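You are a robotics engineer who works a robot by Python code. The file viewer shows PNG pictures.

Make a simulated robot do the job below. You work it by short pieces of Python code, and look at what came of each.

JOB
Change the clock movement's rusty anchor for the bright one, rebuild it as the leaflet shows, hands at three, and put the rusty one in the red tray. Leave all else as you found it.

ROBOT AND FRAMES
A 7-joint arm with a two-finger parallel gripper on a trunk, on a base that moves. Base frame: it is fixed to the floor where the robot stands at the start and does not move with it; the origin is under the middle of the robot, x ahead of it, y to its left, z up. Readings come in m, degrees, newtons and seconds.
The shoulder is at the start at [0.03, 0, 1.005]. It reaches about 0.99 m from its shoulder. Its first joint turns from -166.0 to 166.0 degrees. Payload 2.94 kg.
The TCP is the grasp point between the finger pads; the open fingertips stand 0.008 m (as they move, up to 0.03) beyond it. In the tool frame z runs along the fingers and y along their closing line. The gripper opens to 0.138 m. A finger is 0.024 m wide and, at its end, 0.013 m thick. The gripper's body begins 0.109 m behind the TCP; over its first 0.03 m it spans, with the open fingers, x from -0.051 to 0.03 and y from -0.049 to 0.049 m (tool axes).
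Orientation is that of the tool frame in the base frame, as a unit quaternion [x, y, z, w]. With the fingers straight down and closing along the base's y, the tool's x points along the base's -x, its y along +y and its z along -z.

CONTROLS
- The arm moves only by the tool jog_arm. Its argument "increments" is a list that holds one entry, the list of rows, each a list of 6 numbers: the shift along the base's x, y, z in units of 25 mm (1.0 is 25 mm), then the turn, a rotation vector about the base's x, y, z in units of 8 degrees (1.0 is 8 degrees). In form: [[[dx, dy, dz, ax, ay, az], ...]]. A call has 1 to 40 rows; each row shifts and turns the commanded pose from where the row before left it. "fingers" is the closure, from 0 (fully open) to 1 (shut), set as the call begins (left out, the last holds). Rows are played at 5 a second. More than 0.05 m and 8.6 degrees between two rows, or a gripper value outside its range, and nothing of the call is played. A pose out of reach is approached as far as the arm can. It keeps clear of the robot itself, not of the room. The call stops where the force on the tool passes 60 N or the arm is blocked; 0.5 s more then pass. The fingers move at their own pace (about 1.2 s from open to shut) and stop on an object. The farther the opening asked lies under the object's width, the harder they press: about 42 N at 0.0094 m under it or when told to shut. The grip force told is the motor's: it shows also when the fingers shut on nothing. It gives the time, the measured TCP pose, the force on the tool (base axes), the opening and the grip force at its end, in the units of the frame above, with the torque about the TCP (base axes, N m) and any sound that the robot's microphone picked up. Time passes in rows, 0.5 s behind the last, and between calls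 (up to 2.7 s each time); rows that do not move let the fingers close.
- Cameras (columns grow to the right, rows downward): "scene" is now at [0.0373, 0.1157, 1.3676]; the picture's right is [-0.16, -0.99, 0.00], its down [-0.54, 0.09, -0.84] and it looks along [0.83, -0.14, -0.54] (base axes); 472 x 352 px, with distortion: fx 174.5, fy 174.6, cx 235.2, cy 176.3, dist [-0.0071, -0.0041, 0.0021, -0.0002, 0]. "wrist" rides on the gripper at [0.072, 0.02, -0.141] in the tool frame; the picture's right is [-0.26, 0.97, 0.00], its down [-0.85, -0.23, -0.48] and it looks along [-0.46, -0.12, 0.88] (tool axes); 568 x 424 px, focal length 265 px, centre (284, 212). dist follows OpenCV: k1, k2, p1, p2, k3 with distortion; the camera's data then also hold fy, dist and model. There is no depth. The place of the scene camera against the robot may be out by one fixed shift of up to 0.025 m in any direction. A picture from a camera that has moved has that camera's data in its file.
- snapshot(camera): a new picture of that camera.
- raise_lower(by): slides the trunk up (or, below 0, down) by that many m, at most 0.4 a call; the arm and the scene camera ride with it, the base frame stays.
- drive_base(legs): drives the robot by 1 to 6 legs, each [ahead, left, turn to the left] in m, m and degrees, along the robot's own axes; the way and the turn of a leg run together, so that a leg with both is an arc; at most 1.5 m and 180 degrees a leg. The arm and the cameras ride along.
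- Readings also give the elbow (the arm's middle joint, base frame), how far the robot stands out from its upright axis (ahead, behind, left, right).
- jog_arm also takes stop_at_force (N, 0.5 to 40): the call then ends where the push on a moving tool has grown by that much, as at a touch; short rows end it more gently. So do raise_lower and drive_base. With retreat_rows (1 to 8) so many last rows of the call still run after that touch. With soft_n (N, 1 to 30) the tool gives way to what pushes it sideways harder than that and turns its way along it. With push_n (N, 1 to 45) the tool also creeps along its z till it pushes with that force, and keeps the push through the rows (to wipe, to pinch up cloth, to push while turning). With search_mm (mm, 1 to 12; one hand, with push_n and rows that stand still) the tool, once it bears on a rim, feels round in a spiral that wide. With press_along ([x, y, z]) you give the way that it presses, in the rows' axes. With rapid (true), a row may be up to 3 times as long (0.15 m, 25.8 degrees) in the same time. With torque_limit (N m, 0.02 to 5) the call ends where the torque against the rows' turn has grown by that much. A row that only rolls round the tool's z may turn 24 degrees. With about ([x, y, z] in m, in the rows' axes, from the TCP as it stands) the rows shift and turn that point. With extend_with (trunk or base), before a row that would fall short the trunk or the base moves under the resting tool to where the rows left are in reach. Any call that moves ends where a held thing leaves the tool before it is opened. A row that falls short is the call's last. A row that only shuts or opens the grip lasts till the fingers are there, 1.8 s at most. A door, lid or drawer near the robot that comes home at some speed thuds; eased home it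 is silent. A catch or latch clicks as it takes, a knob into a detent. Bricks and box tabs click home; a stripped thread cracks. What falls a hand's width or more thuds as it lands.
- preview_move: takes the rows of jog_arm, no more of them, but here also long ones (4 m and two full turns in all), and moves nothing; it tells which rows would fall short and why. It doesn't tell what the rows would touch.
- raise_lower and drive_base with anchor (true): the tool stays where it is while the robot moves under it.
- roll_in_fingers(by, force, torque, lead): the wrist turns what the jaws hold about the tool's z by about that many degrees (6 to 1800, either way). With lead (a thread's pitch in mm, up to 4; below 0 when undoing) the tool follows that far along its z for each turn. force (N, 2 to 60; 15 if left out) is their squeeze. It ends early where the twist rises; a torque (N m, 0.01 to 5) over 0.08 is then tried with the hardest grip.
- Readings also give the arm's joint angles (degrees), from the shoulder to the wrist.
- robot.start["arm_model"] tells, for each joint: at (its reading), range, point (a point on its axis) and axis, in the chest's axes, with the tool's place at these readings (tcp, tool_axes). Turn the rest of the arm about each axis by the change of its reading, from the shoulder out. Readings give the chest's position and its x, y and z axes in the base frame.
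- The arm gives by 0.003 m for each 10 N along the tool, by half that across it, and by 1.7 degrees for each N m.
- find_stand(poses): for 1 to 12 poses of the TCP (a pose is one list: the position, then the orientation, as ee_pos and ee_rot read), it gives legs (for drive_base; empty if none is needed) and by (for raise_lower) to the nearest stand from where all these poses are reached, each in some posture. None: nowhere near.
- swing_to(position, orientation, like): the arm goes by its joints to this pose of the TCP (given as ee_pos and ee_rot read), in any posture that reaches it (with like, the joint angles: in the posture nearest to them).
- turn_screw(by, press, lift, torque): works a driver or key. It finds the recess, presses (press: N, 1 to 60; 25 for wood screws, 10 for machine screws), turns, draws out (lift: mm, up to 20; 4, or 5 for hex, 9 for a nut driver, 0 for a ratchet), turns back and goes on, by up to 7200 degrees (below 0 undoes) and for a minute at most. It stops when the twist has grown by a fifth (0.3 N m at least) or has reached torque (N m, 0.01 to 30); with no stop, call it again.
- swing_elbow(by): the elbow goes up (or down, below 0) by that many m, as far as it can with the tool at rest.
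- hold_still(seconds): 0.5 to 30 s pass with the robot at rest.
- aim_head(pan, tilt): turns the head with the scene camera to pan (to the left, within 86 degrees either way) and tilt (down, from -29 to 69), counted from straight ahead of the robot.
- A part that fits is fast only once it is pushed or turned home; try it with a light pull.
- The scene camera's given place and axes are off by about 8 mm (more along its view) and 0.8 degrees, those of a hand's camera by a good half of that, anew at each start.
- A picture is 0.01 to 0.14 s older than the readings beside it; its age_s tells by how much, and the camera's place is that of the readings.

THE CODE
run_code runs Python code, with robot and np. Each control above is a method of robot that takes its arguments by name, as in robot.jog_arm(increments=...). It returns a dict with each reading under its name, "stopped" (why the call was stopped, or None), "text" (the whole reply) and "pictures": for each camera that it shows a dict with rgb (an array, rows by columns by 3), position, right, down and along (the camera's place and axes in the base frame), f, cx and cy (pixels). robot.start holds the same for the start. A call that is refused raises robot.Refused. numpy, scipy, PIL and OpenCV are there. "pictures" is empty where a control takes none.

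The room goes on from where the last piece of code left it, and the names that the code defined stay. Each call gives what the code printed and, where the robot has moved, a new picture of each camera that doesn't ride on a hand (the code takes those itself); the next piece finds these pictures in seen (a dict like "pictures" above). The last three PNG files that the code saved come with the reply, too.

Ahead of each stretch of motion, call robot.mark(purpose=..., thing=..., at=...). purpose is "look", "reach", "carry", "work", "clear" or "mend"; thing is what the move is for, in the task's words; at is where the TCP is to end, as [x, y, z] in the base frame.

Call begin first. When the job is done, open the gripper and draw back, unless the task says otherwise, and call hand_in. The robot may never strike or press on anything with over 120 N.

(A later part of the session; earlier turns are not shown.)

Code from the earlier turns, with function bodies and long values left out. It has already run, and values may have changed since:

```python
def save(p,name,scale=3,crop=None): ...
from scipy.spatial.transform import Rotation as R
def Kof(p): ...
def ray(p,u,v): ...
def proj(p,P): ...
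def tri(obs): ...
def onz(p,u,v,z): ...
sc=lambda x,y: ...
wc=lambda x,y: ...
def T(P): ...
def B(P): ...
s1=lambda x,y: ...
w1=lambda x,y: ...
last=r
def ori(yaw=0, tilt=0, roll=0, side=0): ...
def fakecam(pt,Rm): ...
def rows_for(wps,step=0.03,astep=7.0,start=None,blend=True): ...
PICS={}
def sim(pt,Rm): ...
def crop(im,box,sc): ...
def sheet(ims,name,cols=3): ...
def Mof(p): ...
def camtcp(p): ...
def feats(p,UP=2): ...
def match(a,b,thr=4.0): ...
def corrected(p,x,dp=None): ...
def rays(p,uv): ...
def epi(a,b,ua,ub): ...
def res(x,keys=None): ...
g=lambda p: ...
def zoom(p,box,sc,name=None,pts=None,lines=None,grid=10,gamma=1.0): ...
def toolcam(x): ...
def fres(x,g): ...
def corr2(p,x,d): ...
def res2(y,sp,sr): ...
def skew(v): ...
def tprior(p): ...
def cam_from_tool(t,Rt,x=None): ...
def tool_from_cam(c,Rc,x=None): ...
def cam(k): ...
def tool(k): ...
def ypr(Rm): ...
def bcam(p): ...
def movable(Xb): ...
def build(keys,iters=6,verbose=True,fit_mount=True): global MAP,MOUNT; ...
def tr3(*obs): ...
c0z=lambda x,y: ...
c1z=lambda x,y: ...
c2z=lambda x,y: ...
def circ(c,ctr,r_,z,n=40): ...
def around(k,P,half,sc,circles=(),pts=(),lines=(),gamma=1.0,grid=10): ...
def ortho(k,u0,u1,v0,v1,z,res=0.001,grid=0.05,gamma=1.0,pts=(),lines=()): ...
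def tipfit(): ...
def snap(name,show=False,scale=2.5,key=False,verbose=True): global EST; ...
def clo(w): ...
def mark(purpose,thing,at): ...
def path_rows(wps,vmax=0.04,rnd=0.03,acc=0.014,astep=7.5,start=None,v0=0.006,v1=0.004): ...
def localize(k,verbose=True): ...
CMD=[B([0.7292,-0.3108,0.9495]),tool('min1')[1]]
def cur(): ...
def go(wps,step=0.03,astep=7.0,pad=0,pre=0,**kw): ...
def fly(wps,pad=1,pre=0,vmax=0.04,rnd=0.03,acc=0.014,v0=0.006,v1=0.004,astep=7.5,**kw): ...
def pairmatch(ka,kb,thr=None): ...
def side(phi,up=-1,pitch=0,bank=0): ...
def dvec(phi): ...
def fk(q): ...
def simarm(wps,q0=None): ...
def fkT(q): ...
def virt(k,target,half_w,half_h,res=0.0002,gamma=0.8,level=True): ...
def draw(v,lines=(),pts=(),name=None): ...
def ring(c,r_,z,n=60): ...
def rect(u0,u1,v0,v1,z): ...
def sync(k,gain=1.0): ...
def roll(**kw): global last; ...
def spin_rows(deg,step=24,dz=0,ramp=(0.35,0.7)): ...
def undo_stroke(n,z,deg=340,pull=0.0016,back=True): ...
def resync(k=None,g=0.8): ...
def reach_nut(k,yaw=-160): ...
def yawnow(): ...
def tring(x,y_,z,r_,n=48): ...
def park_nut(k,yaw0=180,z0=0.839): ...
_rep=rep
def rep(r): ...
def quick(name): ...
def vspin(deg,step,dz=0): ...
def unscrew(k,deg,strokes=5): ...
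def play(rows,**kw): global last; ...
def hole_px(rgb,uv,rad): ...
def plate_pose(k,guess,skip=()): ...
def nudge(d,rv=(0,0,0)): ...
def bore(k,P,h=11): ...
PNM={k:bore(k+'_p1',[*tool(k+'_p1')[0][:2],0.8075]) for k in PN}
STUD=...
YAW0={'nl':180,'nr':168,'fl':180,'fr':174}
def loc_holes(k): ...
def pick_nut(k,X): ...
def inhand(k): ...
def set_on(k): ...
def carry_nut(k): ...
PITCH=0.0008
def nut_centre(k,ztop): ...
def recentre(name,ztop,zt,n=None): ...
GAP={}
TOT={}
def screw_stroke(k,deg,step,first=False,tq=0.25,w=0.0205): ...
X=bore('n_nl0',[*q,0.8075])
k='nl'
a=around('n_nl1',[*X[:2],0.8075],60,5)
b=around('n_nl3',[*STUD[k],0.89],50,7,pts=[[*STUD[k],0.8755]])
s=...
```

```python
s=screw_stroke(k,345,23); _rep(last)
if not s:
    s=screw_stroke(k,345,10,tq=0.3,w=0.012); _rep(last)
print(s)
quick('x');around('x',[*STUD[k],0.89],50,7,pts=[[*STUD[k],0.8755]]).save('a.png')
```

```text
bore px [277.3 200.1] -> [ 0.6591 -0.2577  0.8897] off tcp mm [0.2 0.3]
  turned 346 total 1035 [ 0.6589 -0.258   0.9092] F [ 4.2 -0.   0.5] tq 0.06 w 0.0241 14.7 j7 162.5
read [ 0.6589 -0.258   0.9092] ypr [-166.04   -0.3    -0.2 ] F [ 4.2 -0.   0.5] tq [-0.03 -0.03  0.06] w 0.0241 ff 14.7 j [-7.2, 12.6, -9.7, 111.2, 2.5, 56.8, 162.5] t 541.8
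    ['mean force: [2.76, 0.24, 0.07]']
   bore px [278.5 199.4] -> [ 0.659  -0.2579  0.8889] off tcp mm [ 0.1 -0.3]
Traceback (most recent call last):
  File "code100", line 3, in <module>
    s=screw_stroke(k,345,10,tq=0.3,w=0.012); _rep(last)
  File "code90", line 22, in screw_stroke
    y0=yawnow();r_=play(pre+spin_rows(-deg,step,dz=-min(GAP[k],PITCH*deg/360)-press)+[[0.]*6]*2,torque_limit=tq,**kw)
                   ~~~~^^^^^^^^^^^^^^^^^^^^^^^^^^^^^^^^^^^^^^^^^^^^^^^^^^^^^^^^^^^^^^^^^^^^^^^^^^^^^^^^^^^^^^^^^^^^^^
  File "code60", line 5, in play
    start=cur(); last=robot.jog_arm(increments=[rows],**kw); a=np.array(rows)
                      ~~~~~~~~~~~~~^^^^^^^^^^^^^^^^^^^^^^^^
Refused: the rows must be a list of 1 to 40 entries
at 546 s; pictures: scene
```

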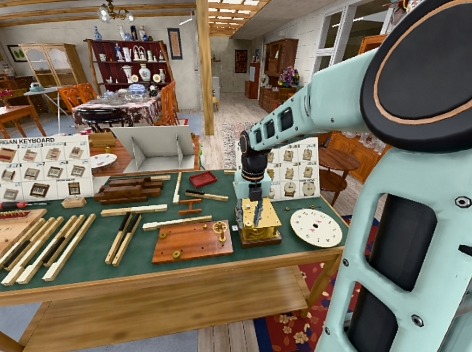

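```python
_rep(last)
def screw_stroke(k,deg,step,first=False,tq=0.25,w=0.0205,wound=False):
    if first: pre=[];press=0.001;kw={}
    else:
        if not wound:
            back=(YAW0[k]-yawnow())%360
            if back<5: back+=360
            play([[0.]*6]+spin_rows(back,23.5),fingers=clo(0.040))
        row=recentre('n_%s_s%d'%(k,TOT[k]),0.888+GAP[k],0.9083+GAP[k],STUD[k]);press=0.0003;kw=dict(fingers=clo(w))
        if np.linalg.norm(row[:3])>0.06: play([row]);pre=[[0.]*6]
        else: pre=[row,[0.]*6]
    y0=yawnow();r_=play(pre+spin_rows(-deg,step,dz=-min(GAP[k],PITCH*deg/360)-press)+[[0.]*6]*2,torque_limit=tq,**kw)
    turned=(y0-ypr(R.from_quat(r_['ee_rot']))[0])%360;TOT[k]+=int(turned);GAP[k]=max(0,GAP[k]-PITCH*turned/360)
    print('  turned',round(turned),'total',TOT[k],T(r_['ee_pos']),'F',T(r_['contact_force']).round(1),'tq',r_['torque'][2],'w',r_['grip_width'],r_['finger_force'],'j7',r_['joint angles'][6],r_['stopped']);return bool(r_['stopped'])
print(len(spin_rows(-345,11)))
s=screw_stroke(k,345,11,tq=0.3,w=0.012,wound=True); _rep(last)
quick('x');around('x',[*STUD[k],0.89],50,7,pts=[[*STUD[k],0.8755]]).save('a.png')
```

```text
read [ 0.6584 -0.2575  0.9087] ypr [-179.86   -0.1    -0.13] F [0.4 0.3 0.1] tq [-0.    0.02 -0.02] w 0.0396 ff 0.1 j [35.3, 15.1, 38.9, 111.6, -11.2, 57.1, -171.1] t 546.1
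34
   bore px [278.5 199.4] -> [ 0.659  -0.2579  0.8889] off tcp mm [ 0.1 -0.3]
  turned 346 total 1380 [ 0.6585 -0.2575  0.9072] F [-0.9 -3.4 -0.2] tq 0.06 w 0.0256 42.1 j7 162.1 None
read [ 0.6585 -0.2575  0.9072] ypr [-165.42   -0.17    0.19] F [-0.9 -3.4 -0.2] tq [-0.03 -0.02  0.06] w 0.0256 ff 42.1 j [-7.4, 12.4, -9.8, 111.7, 2.4, 56.1, 162.1] t 553.7
    ['mean force: [0.86, -2.53, -0.31]']
at 554 s; pictures: scene, a.png
```

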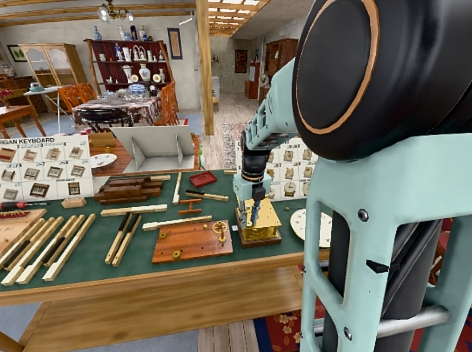

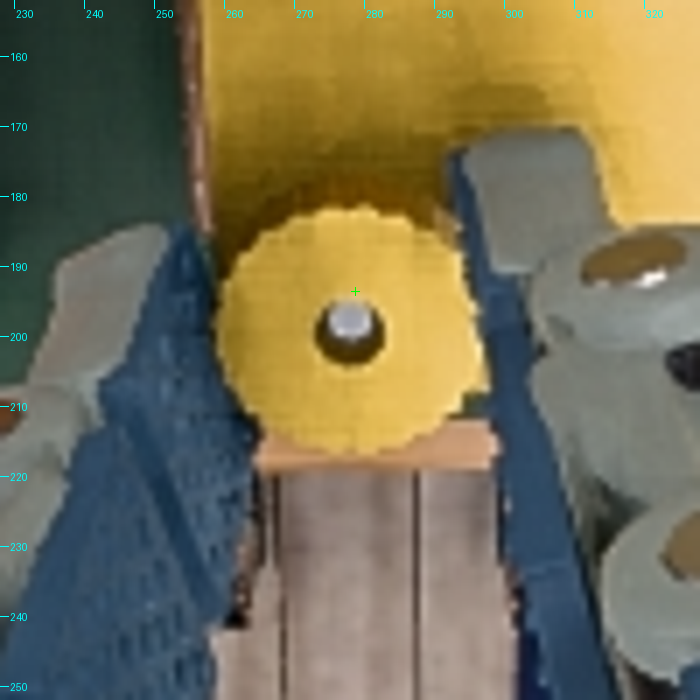

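```python
s=screw_stroke(k,345,11,tq=0.3,w=0.012); _rep(last)
quick('x');around('x',[*STUD[k],0.89],50,7,pts=[[*STUD[k],0.8755]]).save('a.png')
```

```text
bore px [278.7 198.3] -> [ 0.6587 -0.2588  0.8881] off tcp mm [ 0.4 -0.6]
  turned 344 total 1724 [ 0.6577 -0.2588  0.9078] F [-0.5 -0.9 -0.8] tq 0.38 w 0.0248 42.0 j7 160.9 None
read [ 0.6577 -0.2588  0.9078] ypr [-164.59   -0.08   -0.14] F [-0.5 -0.9 -0.8] tq [0.05 0.03 0.38] w 0.0248 ff 42.0 j [-7.2, 12.5, -9.8, 111.5, 2.7, 56.4, 160.9] t 566.3
    ['mean force: [-0.65, 0.31, 0.1]']
at 566 s; pictures: scene, a.png
```

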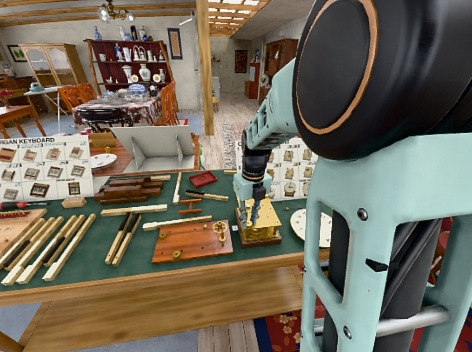

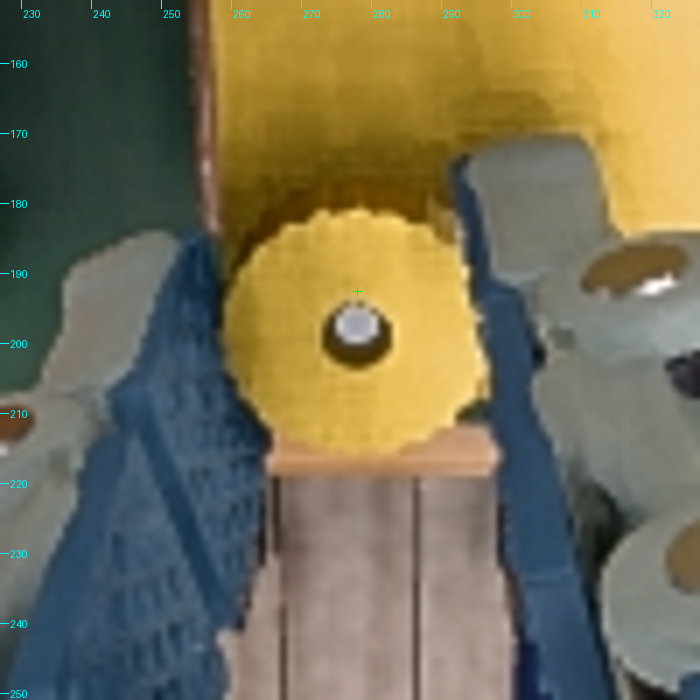

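```python
print(list(PICS.keys()))
print(last['text'])
```

```text
['c0', 'l0', 'l1', 'w0', 'w1', 'c1', 'c2', 'c2b', 'cap0', 'cap0b', 'cap1', 'cap2', 'cap3', 'cap4', 'min0', 'min1', 'min2', 'min3', 'min4', 'min5', 'min6', 'hr0', 'hr1', 'hr2', 'hr3', 'hr4', 'hr5', 'd0', 'd1', 'd2', 'd3', 'd4', 'd5', 'd6', 'hw0', 'hw1', 'hw2', 'hw3', 'hw4', 'hw5', 'cp0', 'cp1', 'cp2', 'cp3', 'cp4', 'nl0', 'nl1', 'nl2', 'nl3', 'nl4', 'nl5', 'nl6', 'nl7', 'nl8', 'nl_p0', 'nl_p1', 'nr0', 'nr8', 'nr_p0', 'nr_p1', 'fl0', 'fl_s0', 'fl_s1', 'fl_s2', 'fl_s3', 'fl_s4', 'fl8', 'fl_p0', 'fl_p1', 'fr0', 'fr_s0', 'fr_s1', 'fr_s2', 'fr_s3', 'fr_s4', 'fr8', 'fr_p0', 'fr_p1', 'pl0', 'pl1', 'pl2', 'pl3', 'pl4', 'pl5', 'pl6', 'pl7', 'an0', 'an1', 'an2', 'an3', 'tr0', 'tr1', 'br0', 'br1', 'br2', 'br3', 'br4', 'br5', 'br6', 'pl8', 'pl9', 'pl10', 'pl11', 'pl12', 'pl13', 'pl14', 'n_fr0', 'n_fr1', 'n_fr2', 'n_fr3', 'n_fr_s344', 'n_fr_s689', 'tmp', 'n_fr_s1034', 'n_fr_s1379', 't0', 't1', 'n_nl0', 'n_nl1', 'n_nl2', 'n_nl3', 'n_nl_s345', 'x', 'n_nl_s690', 'n_nl_s1035', 'n_nl_s1380']
time: 566.3
ee_pos: [0.7046, -0.0552, 0.9078]
ee_rot: [0.96, 0.279, -0.001, -0.001]
contact_force: [-0.2, -1.0, -0.8]
mean force: [-0.65, 0.31, 0.1]
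torque: [0.04, 0.04, 0.38]
grip_width: 0.0248
finger_force: 42.0
joint angles: [-7.2, 12.5, -9.8, 111.5, 2.7, 56.4, 160.9]
elbow: [0.4041, -0.1284, 1.3453]
joints allow a turn about the tool's z of: [10.0, -360.0]
trunk travel left (down, up): [-0.222, 0.232]
robot x, y, heading: [0.2719, -0.1787, 17.2]
stands out: [0.548, 0.283, 0.283, 0.283]
chest position: [0.2727, -0.178, 1.0012]
chest axes: [[0.9552, 0.2961, 0.0], [-0.2961, 0.9552, 0.0], [-0.0001, 0.0, 1.0]]
head pan, tilt: [-9.4, 32.9]
at 566 s; pictures: none, as the robot has not moved
```

```python
ims=[]
for nm in ['nl1','nl2','fl_s0','fr_s0','t1','n_nl_s1035','n_nl_s1380','x']:
    p=PICS[nm];print(nm,T(p['tcp']),ypr(p['R']).round(1),p['w'])
    ims.append(zoom(p,(253,174,303,224),8,grid=1000))
sheet(ims,'a.png',4)
```

```text
nl1 [ 0.6584 -0.257   0.908 ] [-0.2  0.1 -0.2] 0.0262
nl2 [ 0.6584 -0.257   0.908 ] [-0.2  0.1 -0.2] 0.0262
fl_s0 [ 0.8002 -0.2573  0.9067] [-165.1   -0.4   -0.2] 0.0396
fr_s0 [ 0.8019 -0.3632  0.9069] [-172.2    0.    -0.2] 0.0398
t1 [ 0.8022 -0.363   0.9078] [-140.     0.1   -0.1] 0.0238
n_nl_s1035 [ 0.6584 -0.2575  0.9087] [-179.9   -0.1   -0.1] 0.0396
n_nl_s1380 [ 0.6573 -0.2583  0.9082] [179.7  -0.1  -0. ] 0.0398
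x [ 0.6577 -0.2588  0.9078] [-164.6   -0.1   -0.1] 0.0248
at 566 s; pictures: a.png
```

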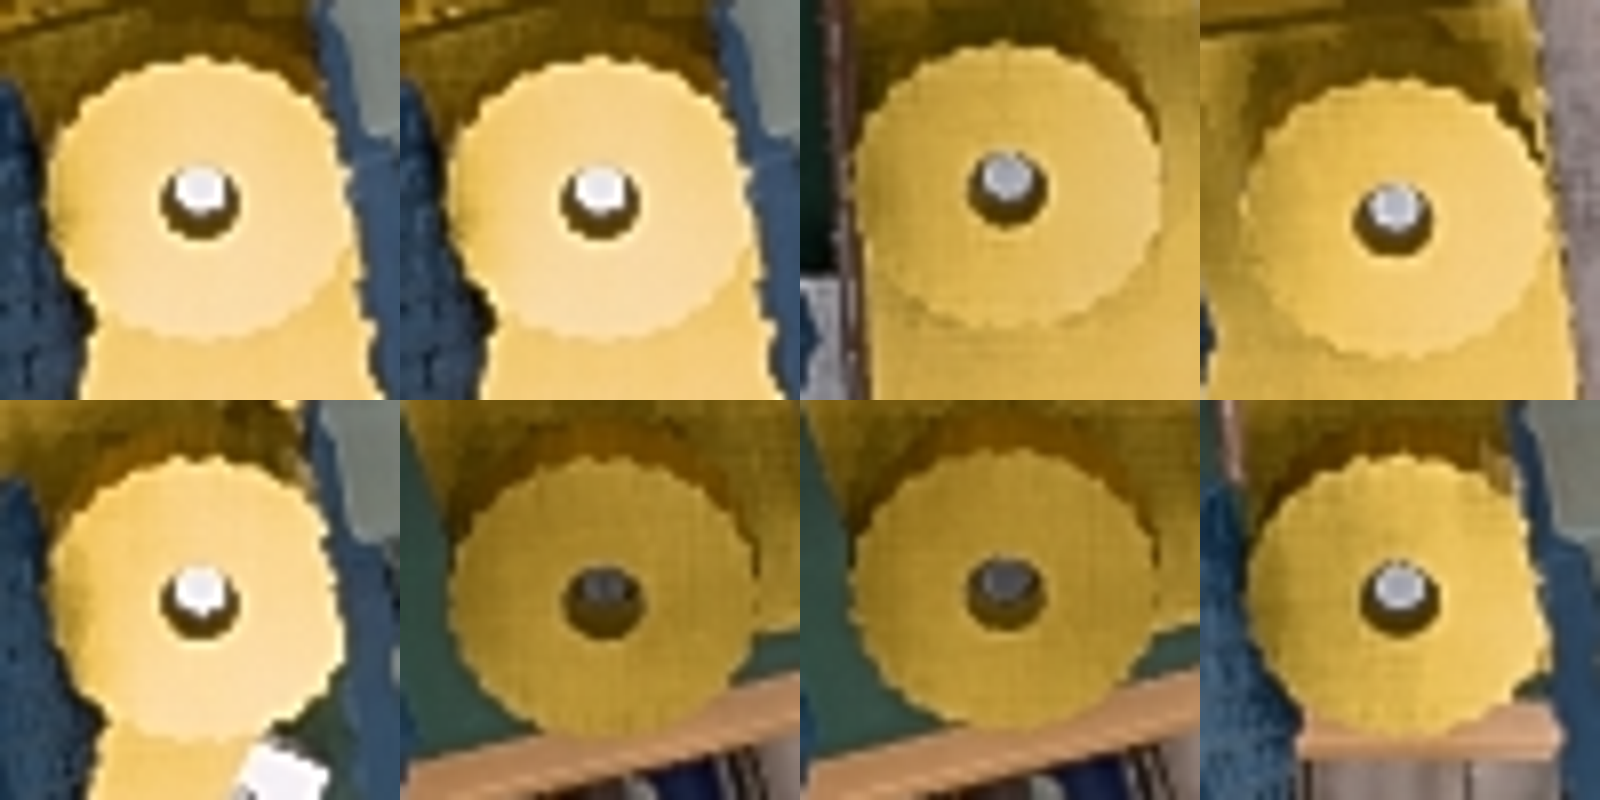

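```python
def next_nut(k):
    q=PNM[k][:2];p=T(CMD[0])
    mark('clear','nut',[p[0],p[1],0.96])
    go([],pad=1,fingers=clo(0.040)); resync(None,1.0)
    p=T(CMD[0]);y=yawnow();y=y-360 if (y>0 and last['joint angles'][6]>60) else y
    if y<0 and last['joint angles'][6]<-100: y+=360
    print('yaw',y)
    zt=0.965 if abs(p[1]+0.258)<0.01 else 0.995
    mark('reach','nut',[*q,0.828]);m=(p[:2]+q)/2
    fly([([p[0],p[1],zt],ori(y-np.sign(y)*8)),([*m,zt],ori(y/2)),([*q,0.92],ori(np.sign(y)*4)),([*q,0.845],ori())],rnd=[0.025,0.05,0.04],astep=8.4,pad=2)
    _rep(last)
    snap('n_%s0'%k,verbose=False);return bore('n_%s0'%k,[*q,0.8075])
k='fl'
X=next_nut(k)
around('n_fl0',PNM[k],60,6,pts=[X]).save('a.png')
```

```text
yaw -165.78574694004146
read [0.72   0.0505 0.8454] ypr [0.61 0.32 0.17] F [-0.2 -0.  -0.7] tq [ 0.02 -0.02  0.  ] w 0.0388 ff 0.1 j [-16.7, 39.7, 22.7, 82.5, -16.0, 61.2, 42.2] t 572.3
    ['mean force: [0.08, 0.1, -0.25]']
   bore px [276.8 188. ] -> [0.7187 0.0497 0.8075] off tcp mm [-0.9 -0.9]
at 572 s; pictures: scene, a.png
```

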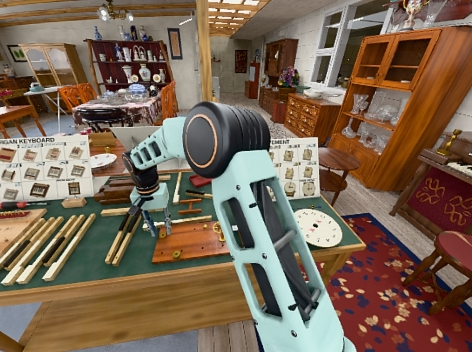

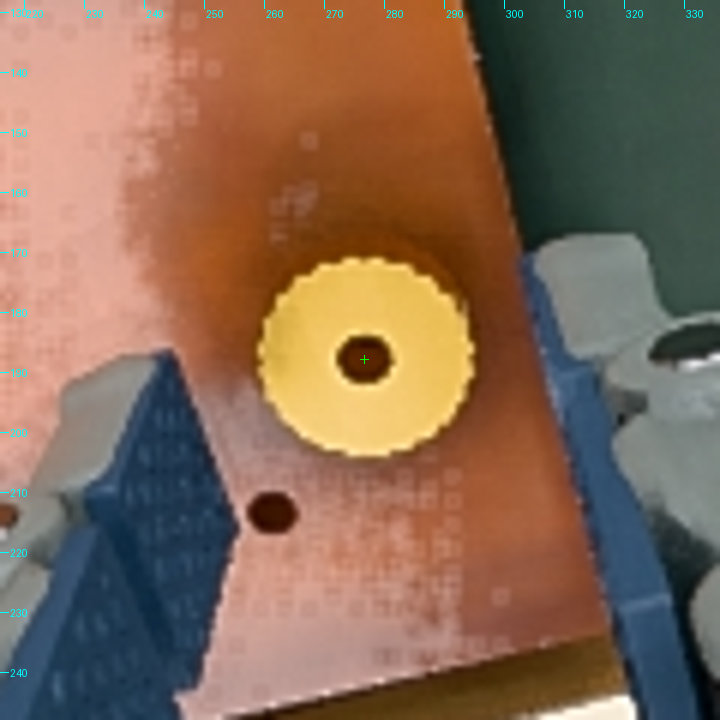

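```python
pick_nut(k,X); _rep(last)
print((inhand(k)*1000).round(1))
carry_nut(k); _rep(last)
a=around('n_%s1'%k,[*X[:2],0.8075],60,5);b=around('n_%s2'%k,[*STUD[k],0.89],70,5,pts=[[*STUD[k],0.8755]])
sheet([a,b],'a.png',2)
```

```text
bore px [277.6 198.8] -> [0.7191 0.0476 0.8074] off tcp mm [-0.4 -0.1]
read [0.7194 0.0474 0.827 ] ypr [-0.09 -0.24  0.08] F [ 0.6 -0.5  0.1] tq [-0.   -0.01  0.03] w 0.0254 ff 25.1 j [-17.0, 40.5, 21.9, 84.3, -16.6, 58.2, 43.1] t 574.4
    ['mean force: [-0.05, 0.19, 0.08]']
   bore px [277.6 198.8] -> [0.7191 0.0476 0.8075] off tcp mm [-0.5 -0.1]
[ 0.6 -0.1 32.7]
   holes 9 res 0.39 tcp [ 0.8019 -0.2587  0.9248] vs reading [-0.6  1.  -0.1]
read [ 0.8018 -0.2597  0.9241] ypr [179.8   -0.11  -0.02] F [-0.2  0.5 -0.2] tq [0. 0. 0.] w 0.0254 ff 25.5 j [35.0, 44.9, 58.1, 77.6, -37.8, 77.7, -156.4] t 579.9
    ['mean force: [-0.14, 0.09, -0.94]']
at 580 s; pictures: scene, a.png
```

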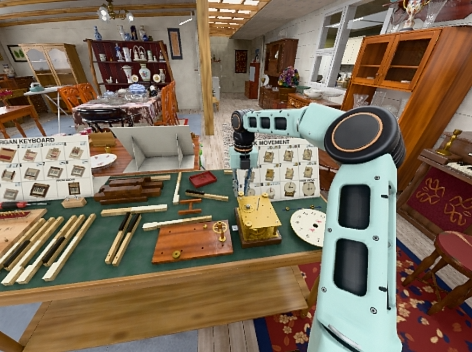

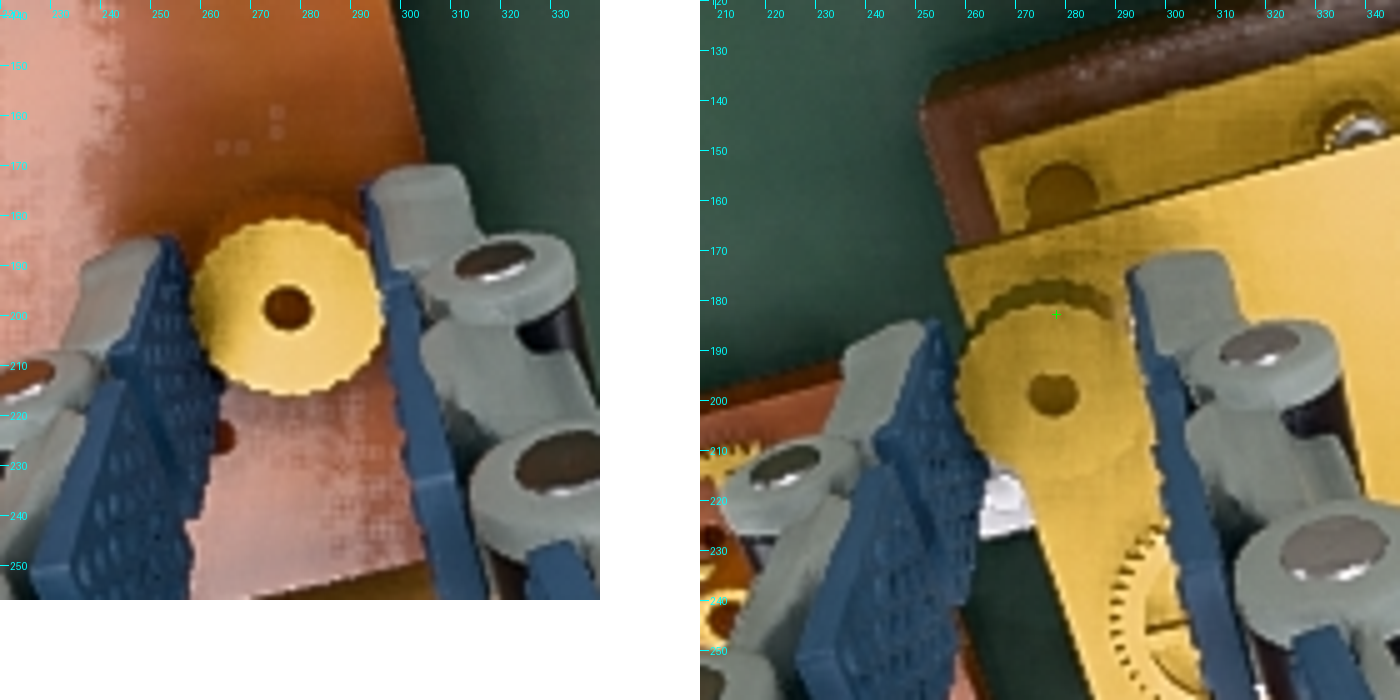

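```python
tgt=set_on(k); _rep(last)
gap=tool('n_%s3'%k)[0][2]-tgt[2]
if 0.002<gap<0.0045:
    GAP[k]=0.0032;TOT[k]=0
    mark('work','nut',[*STUD[k],0.9083])
    s=screw_stroke(k,345,18,first=True)
    if not s: s=screw_stroke(k,345,23)
    _rep(last)
quick('x');around('x',[*STUD[k],0.89],50,7,pts=[[*STUD[k],0.8755]]).save('a.png')
```

```text
bore px [277.6 198.8] -> [0.7191 0.0476 0.8075] off tcp mm [-0.5 -0.1]
   in hand mm [ 0.6 -0.1 32.7]
   tcp when home [ 0.8013 -0.2584  0.9082]
read [ 0.8022 -0.2583  0.9128] ypr [-179.98    0.02   -0.11] F [-0.1  0.1 -0.2] tq [0.01 0.01 0.  ] w 0.0254 ff 24.9 j [35.2, 45.4, 57.7, 79.1, -38.3, 76.0, -156.3] t 582.9
    ["stopped in row 12: the force on the tool changed by as much as was asked; the commanded pose now lies on the row's line, as far along as the tool got"]
   nut bottom above plate mm 4.4 [ 0.8025 -0.2584  0.9126]
read [ 0.8022 -0.2583  0.9128] ypr [-179.98    0.02   -0.11] F [-0.1  0.1 -0.2] tq [0.01 0.01 0.  ] w 0.0254 ff 24.9 j [35.2, 45.4, 57.7, 79.1, -38.3, 76.0, -156.3] t 582.9
    ["stopped in row 12: the force on the tool changed by as much as was asked; the commanded pose now lies on the row's line, as far along as the tool got"]
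  turned 345 total 344 [ 0.8019 -0.2596  0.91  ] F [-0.  -1.1 -0.2] tq 0.0 w 0.024 24.1 j7 158.2 None
   bore px [276.8 199.3] -> [ 0.8021 -0.2583  0.8904] off tcp mm [0.6 0.6]
  turned 346 total 689 [ 0.8027 -0.2587  0.9087] F [-0.9 -3.1 -0.5] tq 0.02 w 0.0255 22.6 j7 157.7 None
read [ 0.8027 -0.2587  0.9087] ypr [-165.31   -0.08   -0.14] F [-0.9 -3.1 -0.5] tq [0.07 0.01 0.02] w 0.0255 ff 22.6 j [-9.2, 34.5, -16.0, 78.8, 9.8, 68.3, 157.7] t 596.4
    ['mean force: [-0.19, -2.14, 0.11]']
at 596 s; pictures: scene, a.png
```

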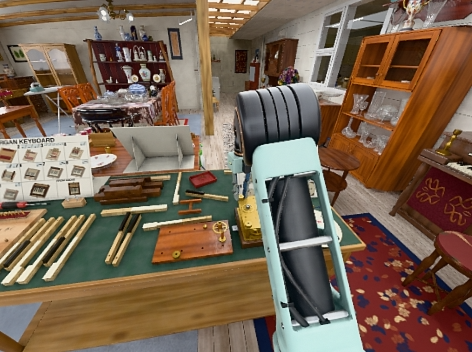

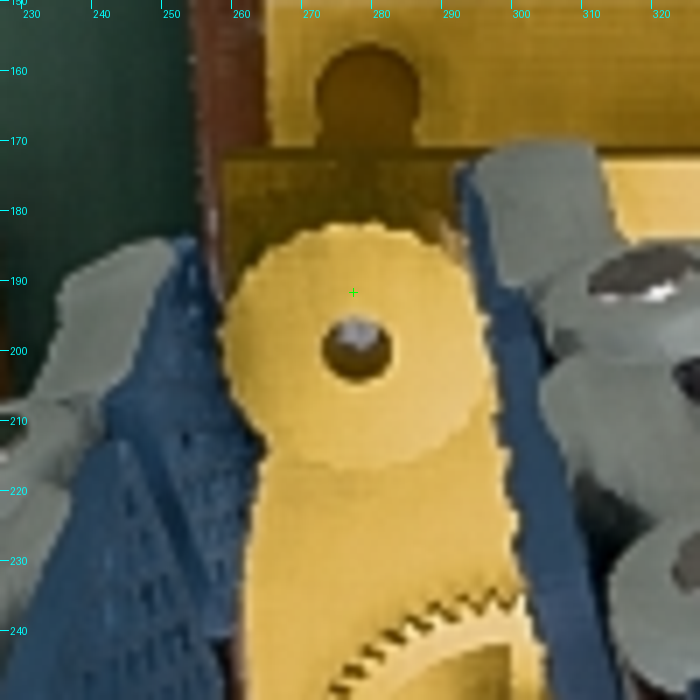

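```python
s=screw_stroke(k,345,23)
if not s: s=screw_stroke(k,345,16,tq=0.3,w=0.012)
if not s and abs(last['torque'][2])<0.25: s=screw_stroke(k,345,11,tq=0.3,w=0.012)
_rep(last)
quick('x');around('x',[*STUD[k],0.89],50,7,pts=[[*STUD[k],0.8755]]).save('a.png')
```

```text
bore px [278.1 200.7] -> [ 0.8026 -0.2586  0.8897] off tcp mm [-0.6  0.1]
  turned 345 total 1034 [ 0.8035 -0.2577  0.9066] F [-0.4 -1.   0.1] tq -0.04 w 0.0254 21.0 j7 158.2 None
   bore px [278.1 199.6] -> [ 0.803  -0.2583  0.8889] off tcp mm [-0.2 -0. ]
  turned 346 total 1379 [ 0.8012 -0.2581  0.9082] F [-0.2  0.8 -0.4] tq -0.03 w 0.0239 41.8 j7 158.3 None
   bore px [277.7 199.2] -> [ 0.8019 -0.2585  0.8881] off tcp mm [0.1 0.1]
  turned 345 total 1724 [ 0.8032 -0.2588  0.9073] F [ 0.2 -2.5  0.1] tq -0.04 w 0.0252 41.7 j7 158.2 None
read [ 0.8032 -0.2588  0.9073] ypr [-165.57   -0.14    0.08] F [ 0.2 -2.5  0.1] tq [-0.05  0.01 -0.04] w 0.0252 ff 41.7 j [-9.3, 34.4, -16.0, 78.9, 9.6, 68.1, 158.2] t 627.0
    ['mean force: [0.57, -1.62, 0.27]']
at 627 s; pictures: scene, a.png
```

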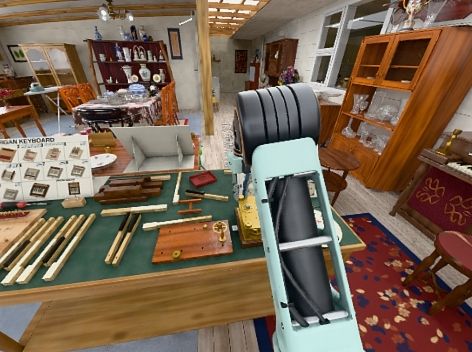

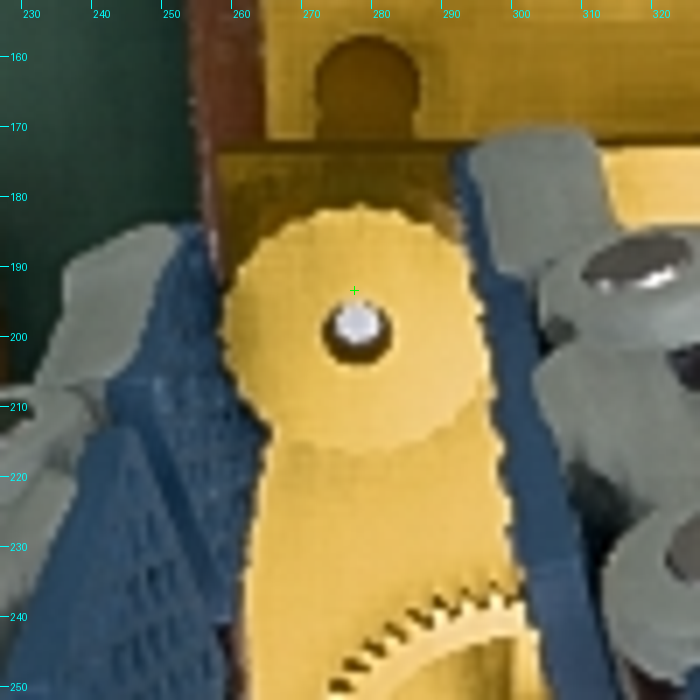

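```python
def snug(k,back,step=6,tq=0.3):
    play([[0.]*6]+spin_rows(back,23.5),fingers=clo(0.036))
    row=recentre('n_%s_t%d'%(k,TOT[k]),0.888,0.9083,STUD[k])
    y0=yawnow();r_=play([row,[0.]*6]+spin_rows(-back,step)+[[0.]*6]*2,torque_limit=tq,fingers=clo(0.012))
    turned=(y0-ypr(R.from_quat(r_['ee_rot']))[0])%360;TOT[k]+=int(turned)
    print('  turned',round(turned),'total',TOT[k]);_rep(r_);return bool(r_['stopped'])
s=snug(k,150,7)
quick('x');around('x',[*STUD[k],0.89],50,7,pts=[[*STUD[k],0.8755]]).save('a.png')
```

```text
bore px [277.  200.3] -> [ 0.8015 -0.2578  0.888 ] off tcp mm [ 0.2 -1. ]
  turned 150 total 1874
read [ 0.8015 -0.2592  0.9073] ypr [-165.42    0.32    0.57] F [-1.5  1.1  0.3] tq [0.02 0.01 0.11] w 0.0254 ff 41.3 j [-8.9, 33.8, -14.8, 79.9, 8.2, 66.9, 158.9] t 635.4
    ['mean force: [-1.96, 0.89, 0.3]']
at 635 s; pictures: scene, a.png
```

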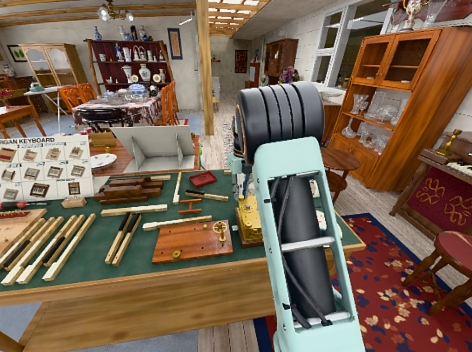

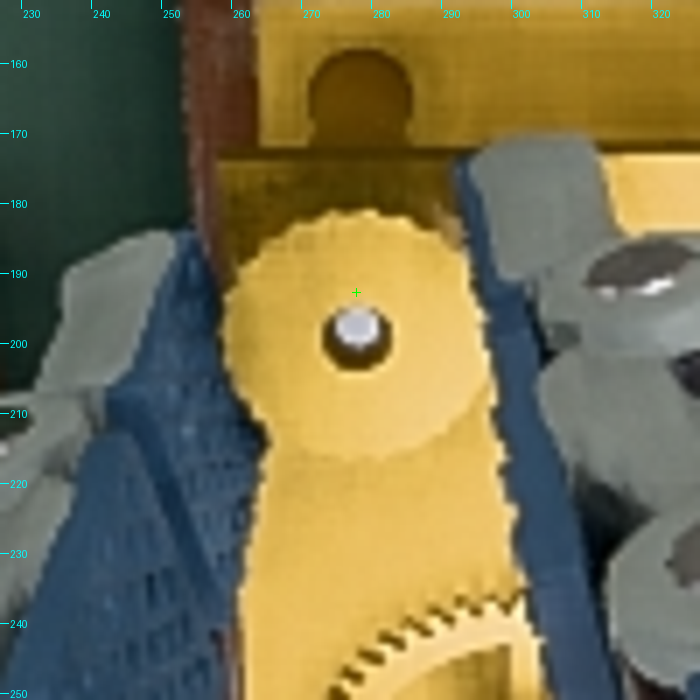

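```python
from scipy.optimize import least_squares
from scipy.ndimage import gaussian_filter
def studfit(nm,c0=None):
    im=PICS[nm]['rgb'].astype(float)
    q=hole_px(PICS[nm]['rgb'],(277.7,199),6) if c0 is None else c0
    if q is None: q=np.array([277.7,199])
    x0,y0=int(round(q[0]))-8,int(round(q[1]))-8
    pat=im[y0:y0+17,x0:x0+17];S=6
    yy,xx=np.mgrid[0:17*S,0:17*S];xx=(xx+.5)/S-.5+x0;yy=(yy+.5)/S-.5+y0
    def mod(p):
        bx,by,dy,sg=p[:4]
        sm=lambda d:np.clip(0.5+d*S,0,1)
        bo=sm(4.85-np.hypot(xx-bx,(yy-by)/0.89));st=sm(3.15-np.hypot(xx-bx,(yy-by+dy)/0.89))*bo
        f=lambda a:gaussian_filter(a,abs(sg)*S).reshape(17,S,17,S).mean((1,3)).ravel()
        A=np.c_[f(1-bo),f(bo-st),f(st)];co=np.linalg.lstsq(A,pat.reshape(-1,3),rcond=None)[0]
        return (A@co-pat.reshape(-1,3)).ravel()
    r=least_squares(mod,[q[0],q[1],2.0,0.4],diff_step=None,x_scale=[1,1,1,1],method='trf',jac='3-point')
    return r.x.round(2),round(np.sqrt(np.mean(r.fun**2)),1)
for nm in [n for n in PICS if n in('nl1','fl_s0','fl_s1','fl_s2','fr_s0','fr_s1','t0','t1','x') or n.startswith('n_fl_') or n.startswith('n_nl_') or n.startswith('n_fr_')]:
    print(nm,*studfit(nm))
```

```text
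nl1 [277.58 199.06   1.74  -0.01] 11.2
fl_s0 [278.46 197.33   1.55   0.26] 13.3
fl_s1 [278.62 198.58   2.42   0.18] 12.6
fl_s2 [277.75 198.13   2.97   0.16] 13.0
fr_s0 [276.82 201.24   1.77   0.05] 13.1
fr_s1 [277.37 198.41   2.26   0.21] 12.7
n_fr_s344 [277.06 199.82   0.44   0.41] 10.1
n_fr_s689 [278.1  199.98   0.99   0.39] 11.8
n_fr_s1034 [276.6  199.95   2.42   0.26] 10.6
n_fr_s1379 [277.42 196.63   1.53   0.24] 10.0
t0 [277.75 199.83   1.64   0.07] 12.3
t1 [277.54 199.12   1.73   0.03] 11.8
n_nl_s345 [275.64 198.69   4.6    0.25] 10.9
x [277.57 198.97   1.63   0.15] 15.2
n_nl_s690 [276.83 199.57   0.42   0.43] 9.0
n_nl_s1035 [278.   198.97   1.46   0.32] 9.3
n_nl_s1380 [278.17 197.81   1.5    0.31] 9.5
n_fl_s344 [276.31 198.86   0.74   0.32] 11.9
n_fl_s689 [277.62 200.01   1.23   0.26] 13.6
n_fl_s1034 [277.52 198.99   1.54   0.22] 12.2
n_fl_s1379 [277.25 198.74   1.03   0.28] 11.0
n_fl_t1724 [276.59 199.58   1.6    0.01] 9.1
at 635 s; pictures: none, as the robot has not moved
```

```python
k='nr'
X=next_nut(k)
around('n_nr0',PNM[k],60,6,pts=[X]).save('a.png')
```

```text
yaw -165.56409547456835
read [ 0.6322 -0.0097  0.8466] ypr [ 0.25  0.15 -0.21] F [ 0.3 -0.2 -1.3] tq [0.03 0.03 0.  ] w 0.0395 ff 0.0 j [-14.9, 24.3, 20.0, 107.5, -10.5, 50.2, 40.0] t 641.4
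    ['mean force: [0.59, 0.05, 0.01]']
   bore px [279.8 189.1] -> [ 0.6327 -0.0086  0.8075] off tcp mm [0.9 0.6]
at 641 s; pictures: scene, a.png
```

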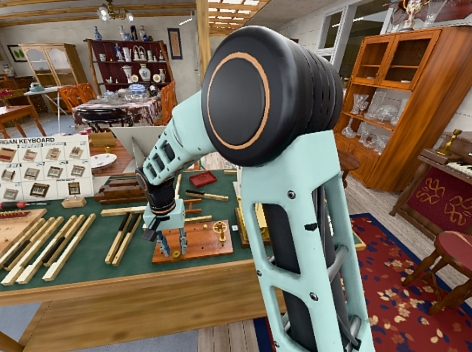

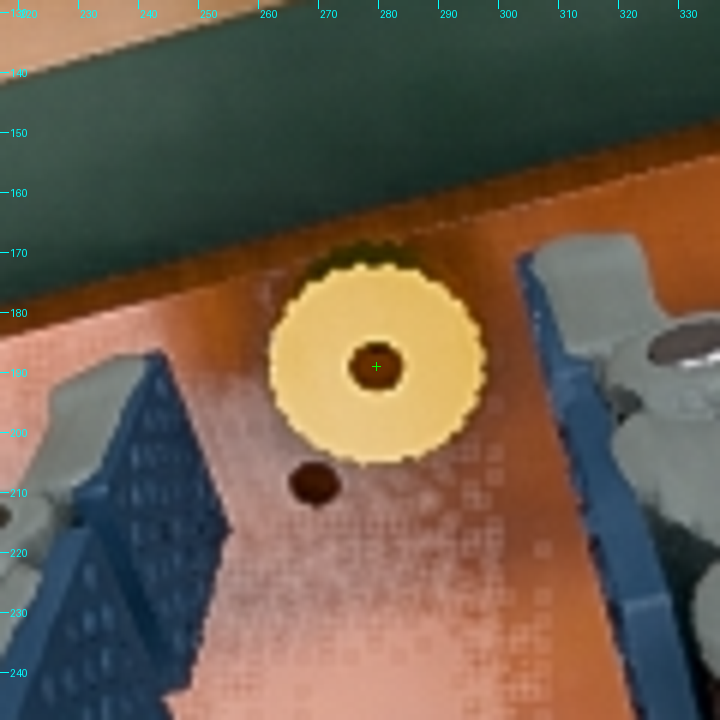

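```python
pick_nut(k,X); _rep(last)
print((inhand(k)*1000).round(1))
carry_nut(k); _rep(last)
a=around('n_%s1'%k,[*X[:2],0.8075],60,5);b=around('n_%s2'%k,[*STUD[k],0.89],70,5,pts=[[*STUD[k],0.8755]])
sheet([a,b],'a.png',2)
```

```text
bore px [278.  200.7] -> [ 0.633  -0.0087  0.8061] off tcp mm [ 1.  -0.3]
read [ 0.632  -0.0091  0.826 ] ypr [-0.32 -0.31 -0.28] F [-0.6  0.3  0.2] tq [-0.03 -0.03 -0.02] w 0.024 ff 24.3 j [-15.9, 25.9, 19.1, 108.6, -11.7, 47.1, 41.6] t 643.4
    ['mean force: [-0.01, 0.09, 0.03]']
   bore px [278.  200.7] -> [ 0.6324 -0.0085  0.8075] off tcp mm [ 0.4 -0.1]
[-0.2  0.  31.4]
   holes 8 res 0.15 tcp [ 0.6572 -0.3607  0.9239] vs reading [ 0.9  0.8 -0.3]
read [ 0.6555 -0.3613  0.9234] ypr [167.47  -0.22  -0.24] F [ 0.1 -0.1 -0.9] tq [-0.02 -0.    0.  ] w 0.024 ff 24.3 j [47.7, 16.2, 37.9, 107.4, -11.1, 60.4, -172.7] t 648.7
    ['mean force: [0.2, -0.36, -0.81]']
at 649 s; pictures: scene, a.png
```

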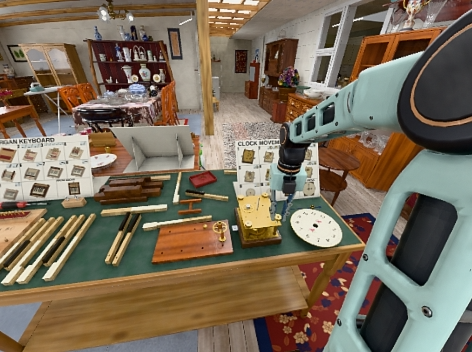

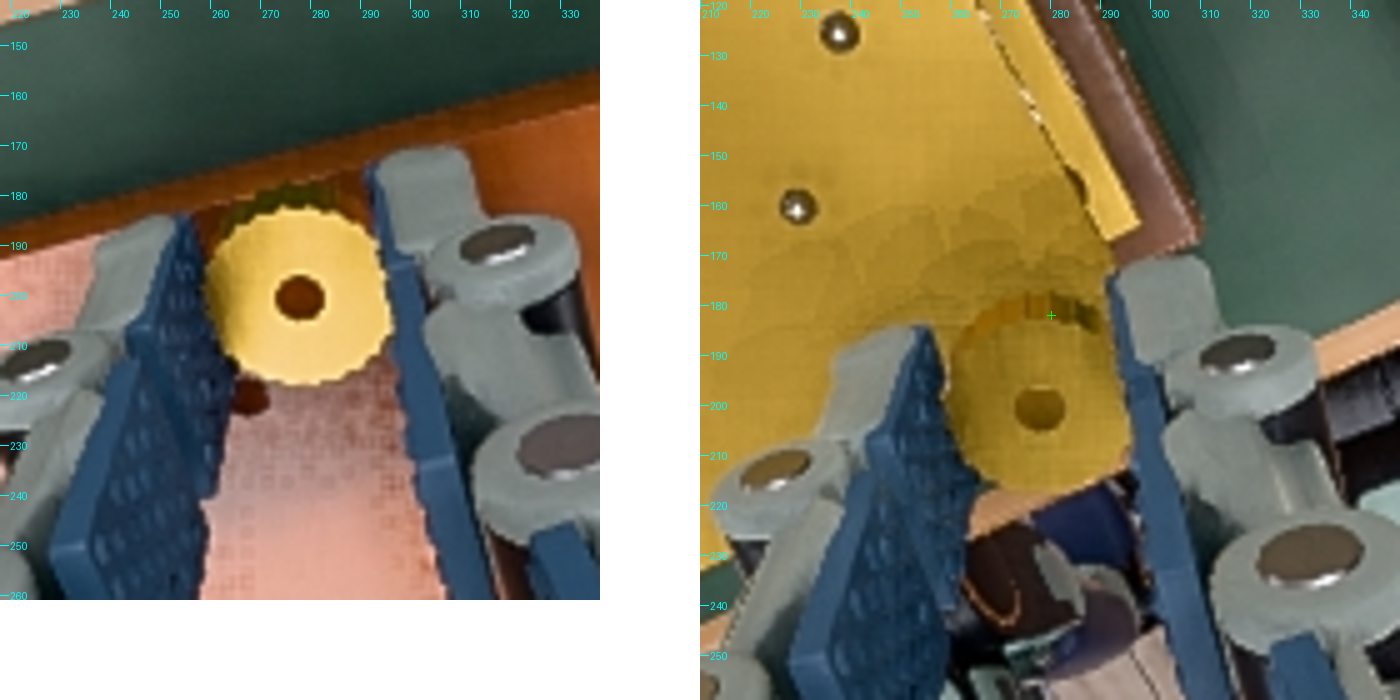

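```python
tgt=set_on(k); _rep(last)
gap=tool('n_%s3'%k)[0][2]-tgt[2]
if 0.002<gap<0.0047:
    GAP[k]=0.0032;TOT[k]=0
    mark('work','nut',[*STUD[k],0.9083])
    s=screw_stroke(k,345,18,first=True)
    if not s: s=screw_stroke(k,345,23)
    _rep(last)
quick('x');around('x',[*STUD[k],0.89],50,7,pts=[[*STUD[k],0.8755]]).save('a.png');print(studfit('x'))
```

```text
bore px [278.  200.7] -> [ 0.6324 -0.0085  0.8075] off tcp mm [ 0.4 -0.1]
   in hand mm [-0.2  0.  31.4]
   tcp when home [ 0.6576 -0.362   0.9069]
read [ 0.6586 -0.3643  0.9174] ypr [168.16  -0.22  -0.12] F [ 0.7 -0.5  1.3] tq [ 0.01 -0.02 -0.01] w 0.024 ff 24.6 j [47.7, 16.9, 37.6, 107.7, -11.7, 59.5, -173.1] t 651.2
    ["stopped in row 10: the force on the tool changed by as much as was asked; the commanded pose now lies on the row's line, as far along as the tool got"]
   nut bottom above plate mm 10.6 [ 0.6593 -0.3639  0.9175]
read [ 0.6586 -0.3643  0.9174] ypr [168.16  -0.22  -0.12] F [ 0.7 -0.5  1.3] tq [ 0.01 -0.02 -0.01] w 0.024 ff 24.6 j [47.7, 16.9, 37.6, 107.7, -11.7, 59.5, -173.1] t 651.2
    ["stopped in row 10: the force on the tool changed by as much as was asked; the commanded pose now lies on the row's line, as far along as the tool got"]
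(array([277.34, 202.95,   2.02,   3.03]), np.float64(17.1))
at 651 s; pictures: scene, a.png
```

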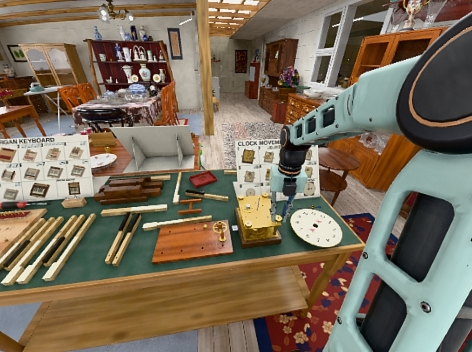

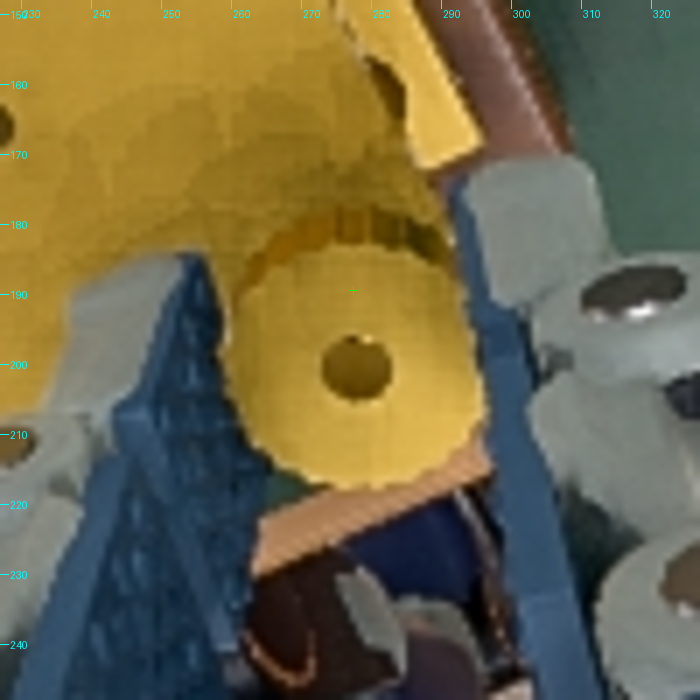

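```python
snap('n_nr4',verbose=True);loc_holes('n_nr4');print(tool('n_nr4')[0],ypr(tool('n_nr4')[1]),T(CMD[0]),tgt)
```

```text
n_nr4 tcp [ 0.659  -0.3638  0.9176] ypr [168.09  -0.26  -0.17] n 12 med 3.43 sd [0.46 0.58 0.58] vs reading [-0.3  0.1  0.1]
   weak -> readings [ 0.6593 -0.3639  0.9175] [168.08  -0.25  -0.17]
   holes 8 res 0.15 tcp [ 0.6582 -0.3636  0.9172] vs reading [-1.1  0.3 -0.3]
[ 0.6582 -0.3636  0.9172] [168.1143  -0.2477  -0.1605] [ 0.6576 -0.362   0.9174] [ 0.6576 -0.362   0.9069]
at 651 s; pictures: none, as the robot has not moved
```

```python
mark('carry','nut',[*STUD[k],0.910])
t=tool('n_nr4')[0];CMD[0]=B(t);Q=ori(YAW0[k])
go([([*tgt[:2],t[2]+0.001],Q)],step=0.001,pad=1)
quick('n_nr5');loc_holes('n_nr5');t=tool('n_nr5')[0];print((t-tgt)*1000)
if np.linalg.norm((t-tgt)[:2])<0.001:
    CMD[0]=B(t)
    go([([*t[:2],tgt[2]+0.0005],Q)],step=0.0012,stop_at_force=3);_rep(last)
    quick('n_nr3');loc_holes('n_nr3');print((tool('n_nr3')[0]-tgt)*1000)
```

```text
holes 8 res 0.15 tcp [ 0.6582 -0.3623  0.9178] vs reading [-0.3  0.6  0.1]
[ 0.5863 -0.2285 10.8726]
read [ 0.6574 -0.3621  0.9116] ypr [168.16  -0.22  -0.12] F [-0.6  1.1 -0.6] tq [ 0.02 -0.01  0.03] w 0.024 ff 24.6 j [47.3, 17.3, 37.5, 108.4, -12.0, 58.6, -172.6] t 654.1
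    ["stopped in row 8: the force on the tool changed by as much as was asked; the commanded pose now lies on the row's line, as far along as the tool got"]
read [ 0.6574 -0.3621  0.9116] ypr [168.16  -0.22  -0.12] F [-0.6  1.1 -0.6] tq [ 0.02 -0.01  0.03] w 0.024 ff 24.6 j [47.3, 17.3, 37.5, 108.4, -12.0, 58.6, -172.6] t 654.1
    ["stopped in row 8: the force on the tool changed by as much as was asked; the commanded pose now lies on the row's line, as far along as the tool got"]
   holes 7 res 0.17 tcp [ 0.6577 -0.3613  0.9109] vs reading [-0.5  0.6  0.1]
[0.1077 0.7195 3.9757]
at 654 s; pictures: scene
```

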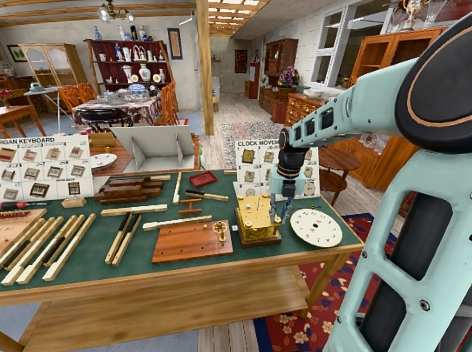

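```python
GAP[k]=0.0032;TOT[k]=0
mark('work','nut',[*STUD[k],0.9083])
s=screw_stroke(k,345,18,first=True)
if not s: s=screw_stroke(k,345,23)
quick('x');print(studfit('x'));a=around('x',[*STUD[k],0.89],40,7)
if not s: s=screw_stroke(k,345,23)
quick('x');print(studfit('x'));b=around('x',[*STUD[k],0.89],40,7)
_rep(last);sheet([a,b],'a.png',2)
```

```text
turned 345 total 344 [ 0.6572 -0.3621  0.9098] F [-0.9  1.4  2. ] tq 0.01 w 0.024 25.0 j7 158.3 None
   bore px [277.4 201.3] -> [ 0.6578 -0.3612  0.8904] off tcp mm [-0.2  0.5]
  turned 345 total 689 [ 0.6586 -0.3618  0.9104] F [ 0.4 -0.3  2.7] tq 0.04 w 0.0254 23.4 j7 158.6 None
(array([277.58, 199.4 ,   3.23,   0.11]), np.float64(12.5))
   bore px [278.7 199.9] -> [ 0.6577 -0.3616  0.8897] off tcp mm [ 0.1 -0.6]
  turned 345 total 1033 [ 0.6574 -0.3616  0.9094] F [-1.1  1.  -0.2] tq -0.05 w 0.0256 24.2 j7 157.6 None
(array([277.4 , 198.68,   2.47,   0.18]), np.float64(13.9))
read [ 0.6574 -0.3616  0.9094] ypr [-176.96    0.25   -0.07] F [-1.1  1.  -0.2] tq [-0.02  0.01 -0.05] w 0.0256 ff 24.2 j [2.3, 14.3, -15.2, 109.1, 4.7, 56.9, 157.6] t 677.5
    ['mean force: [-0.41, 0.27, -0.19]']
at 678 s; pictures: scene, a.png
```

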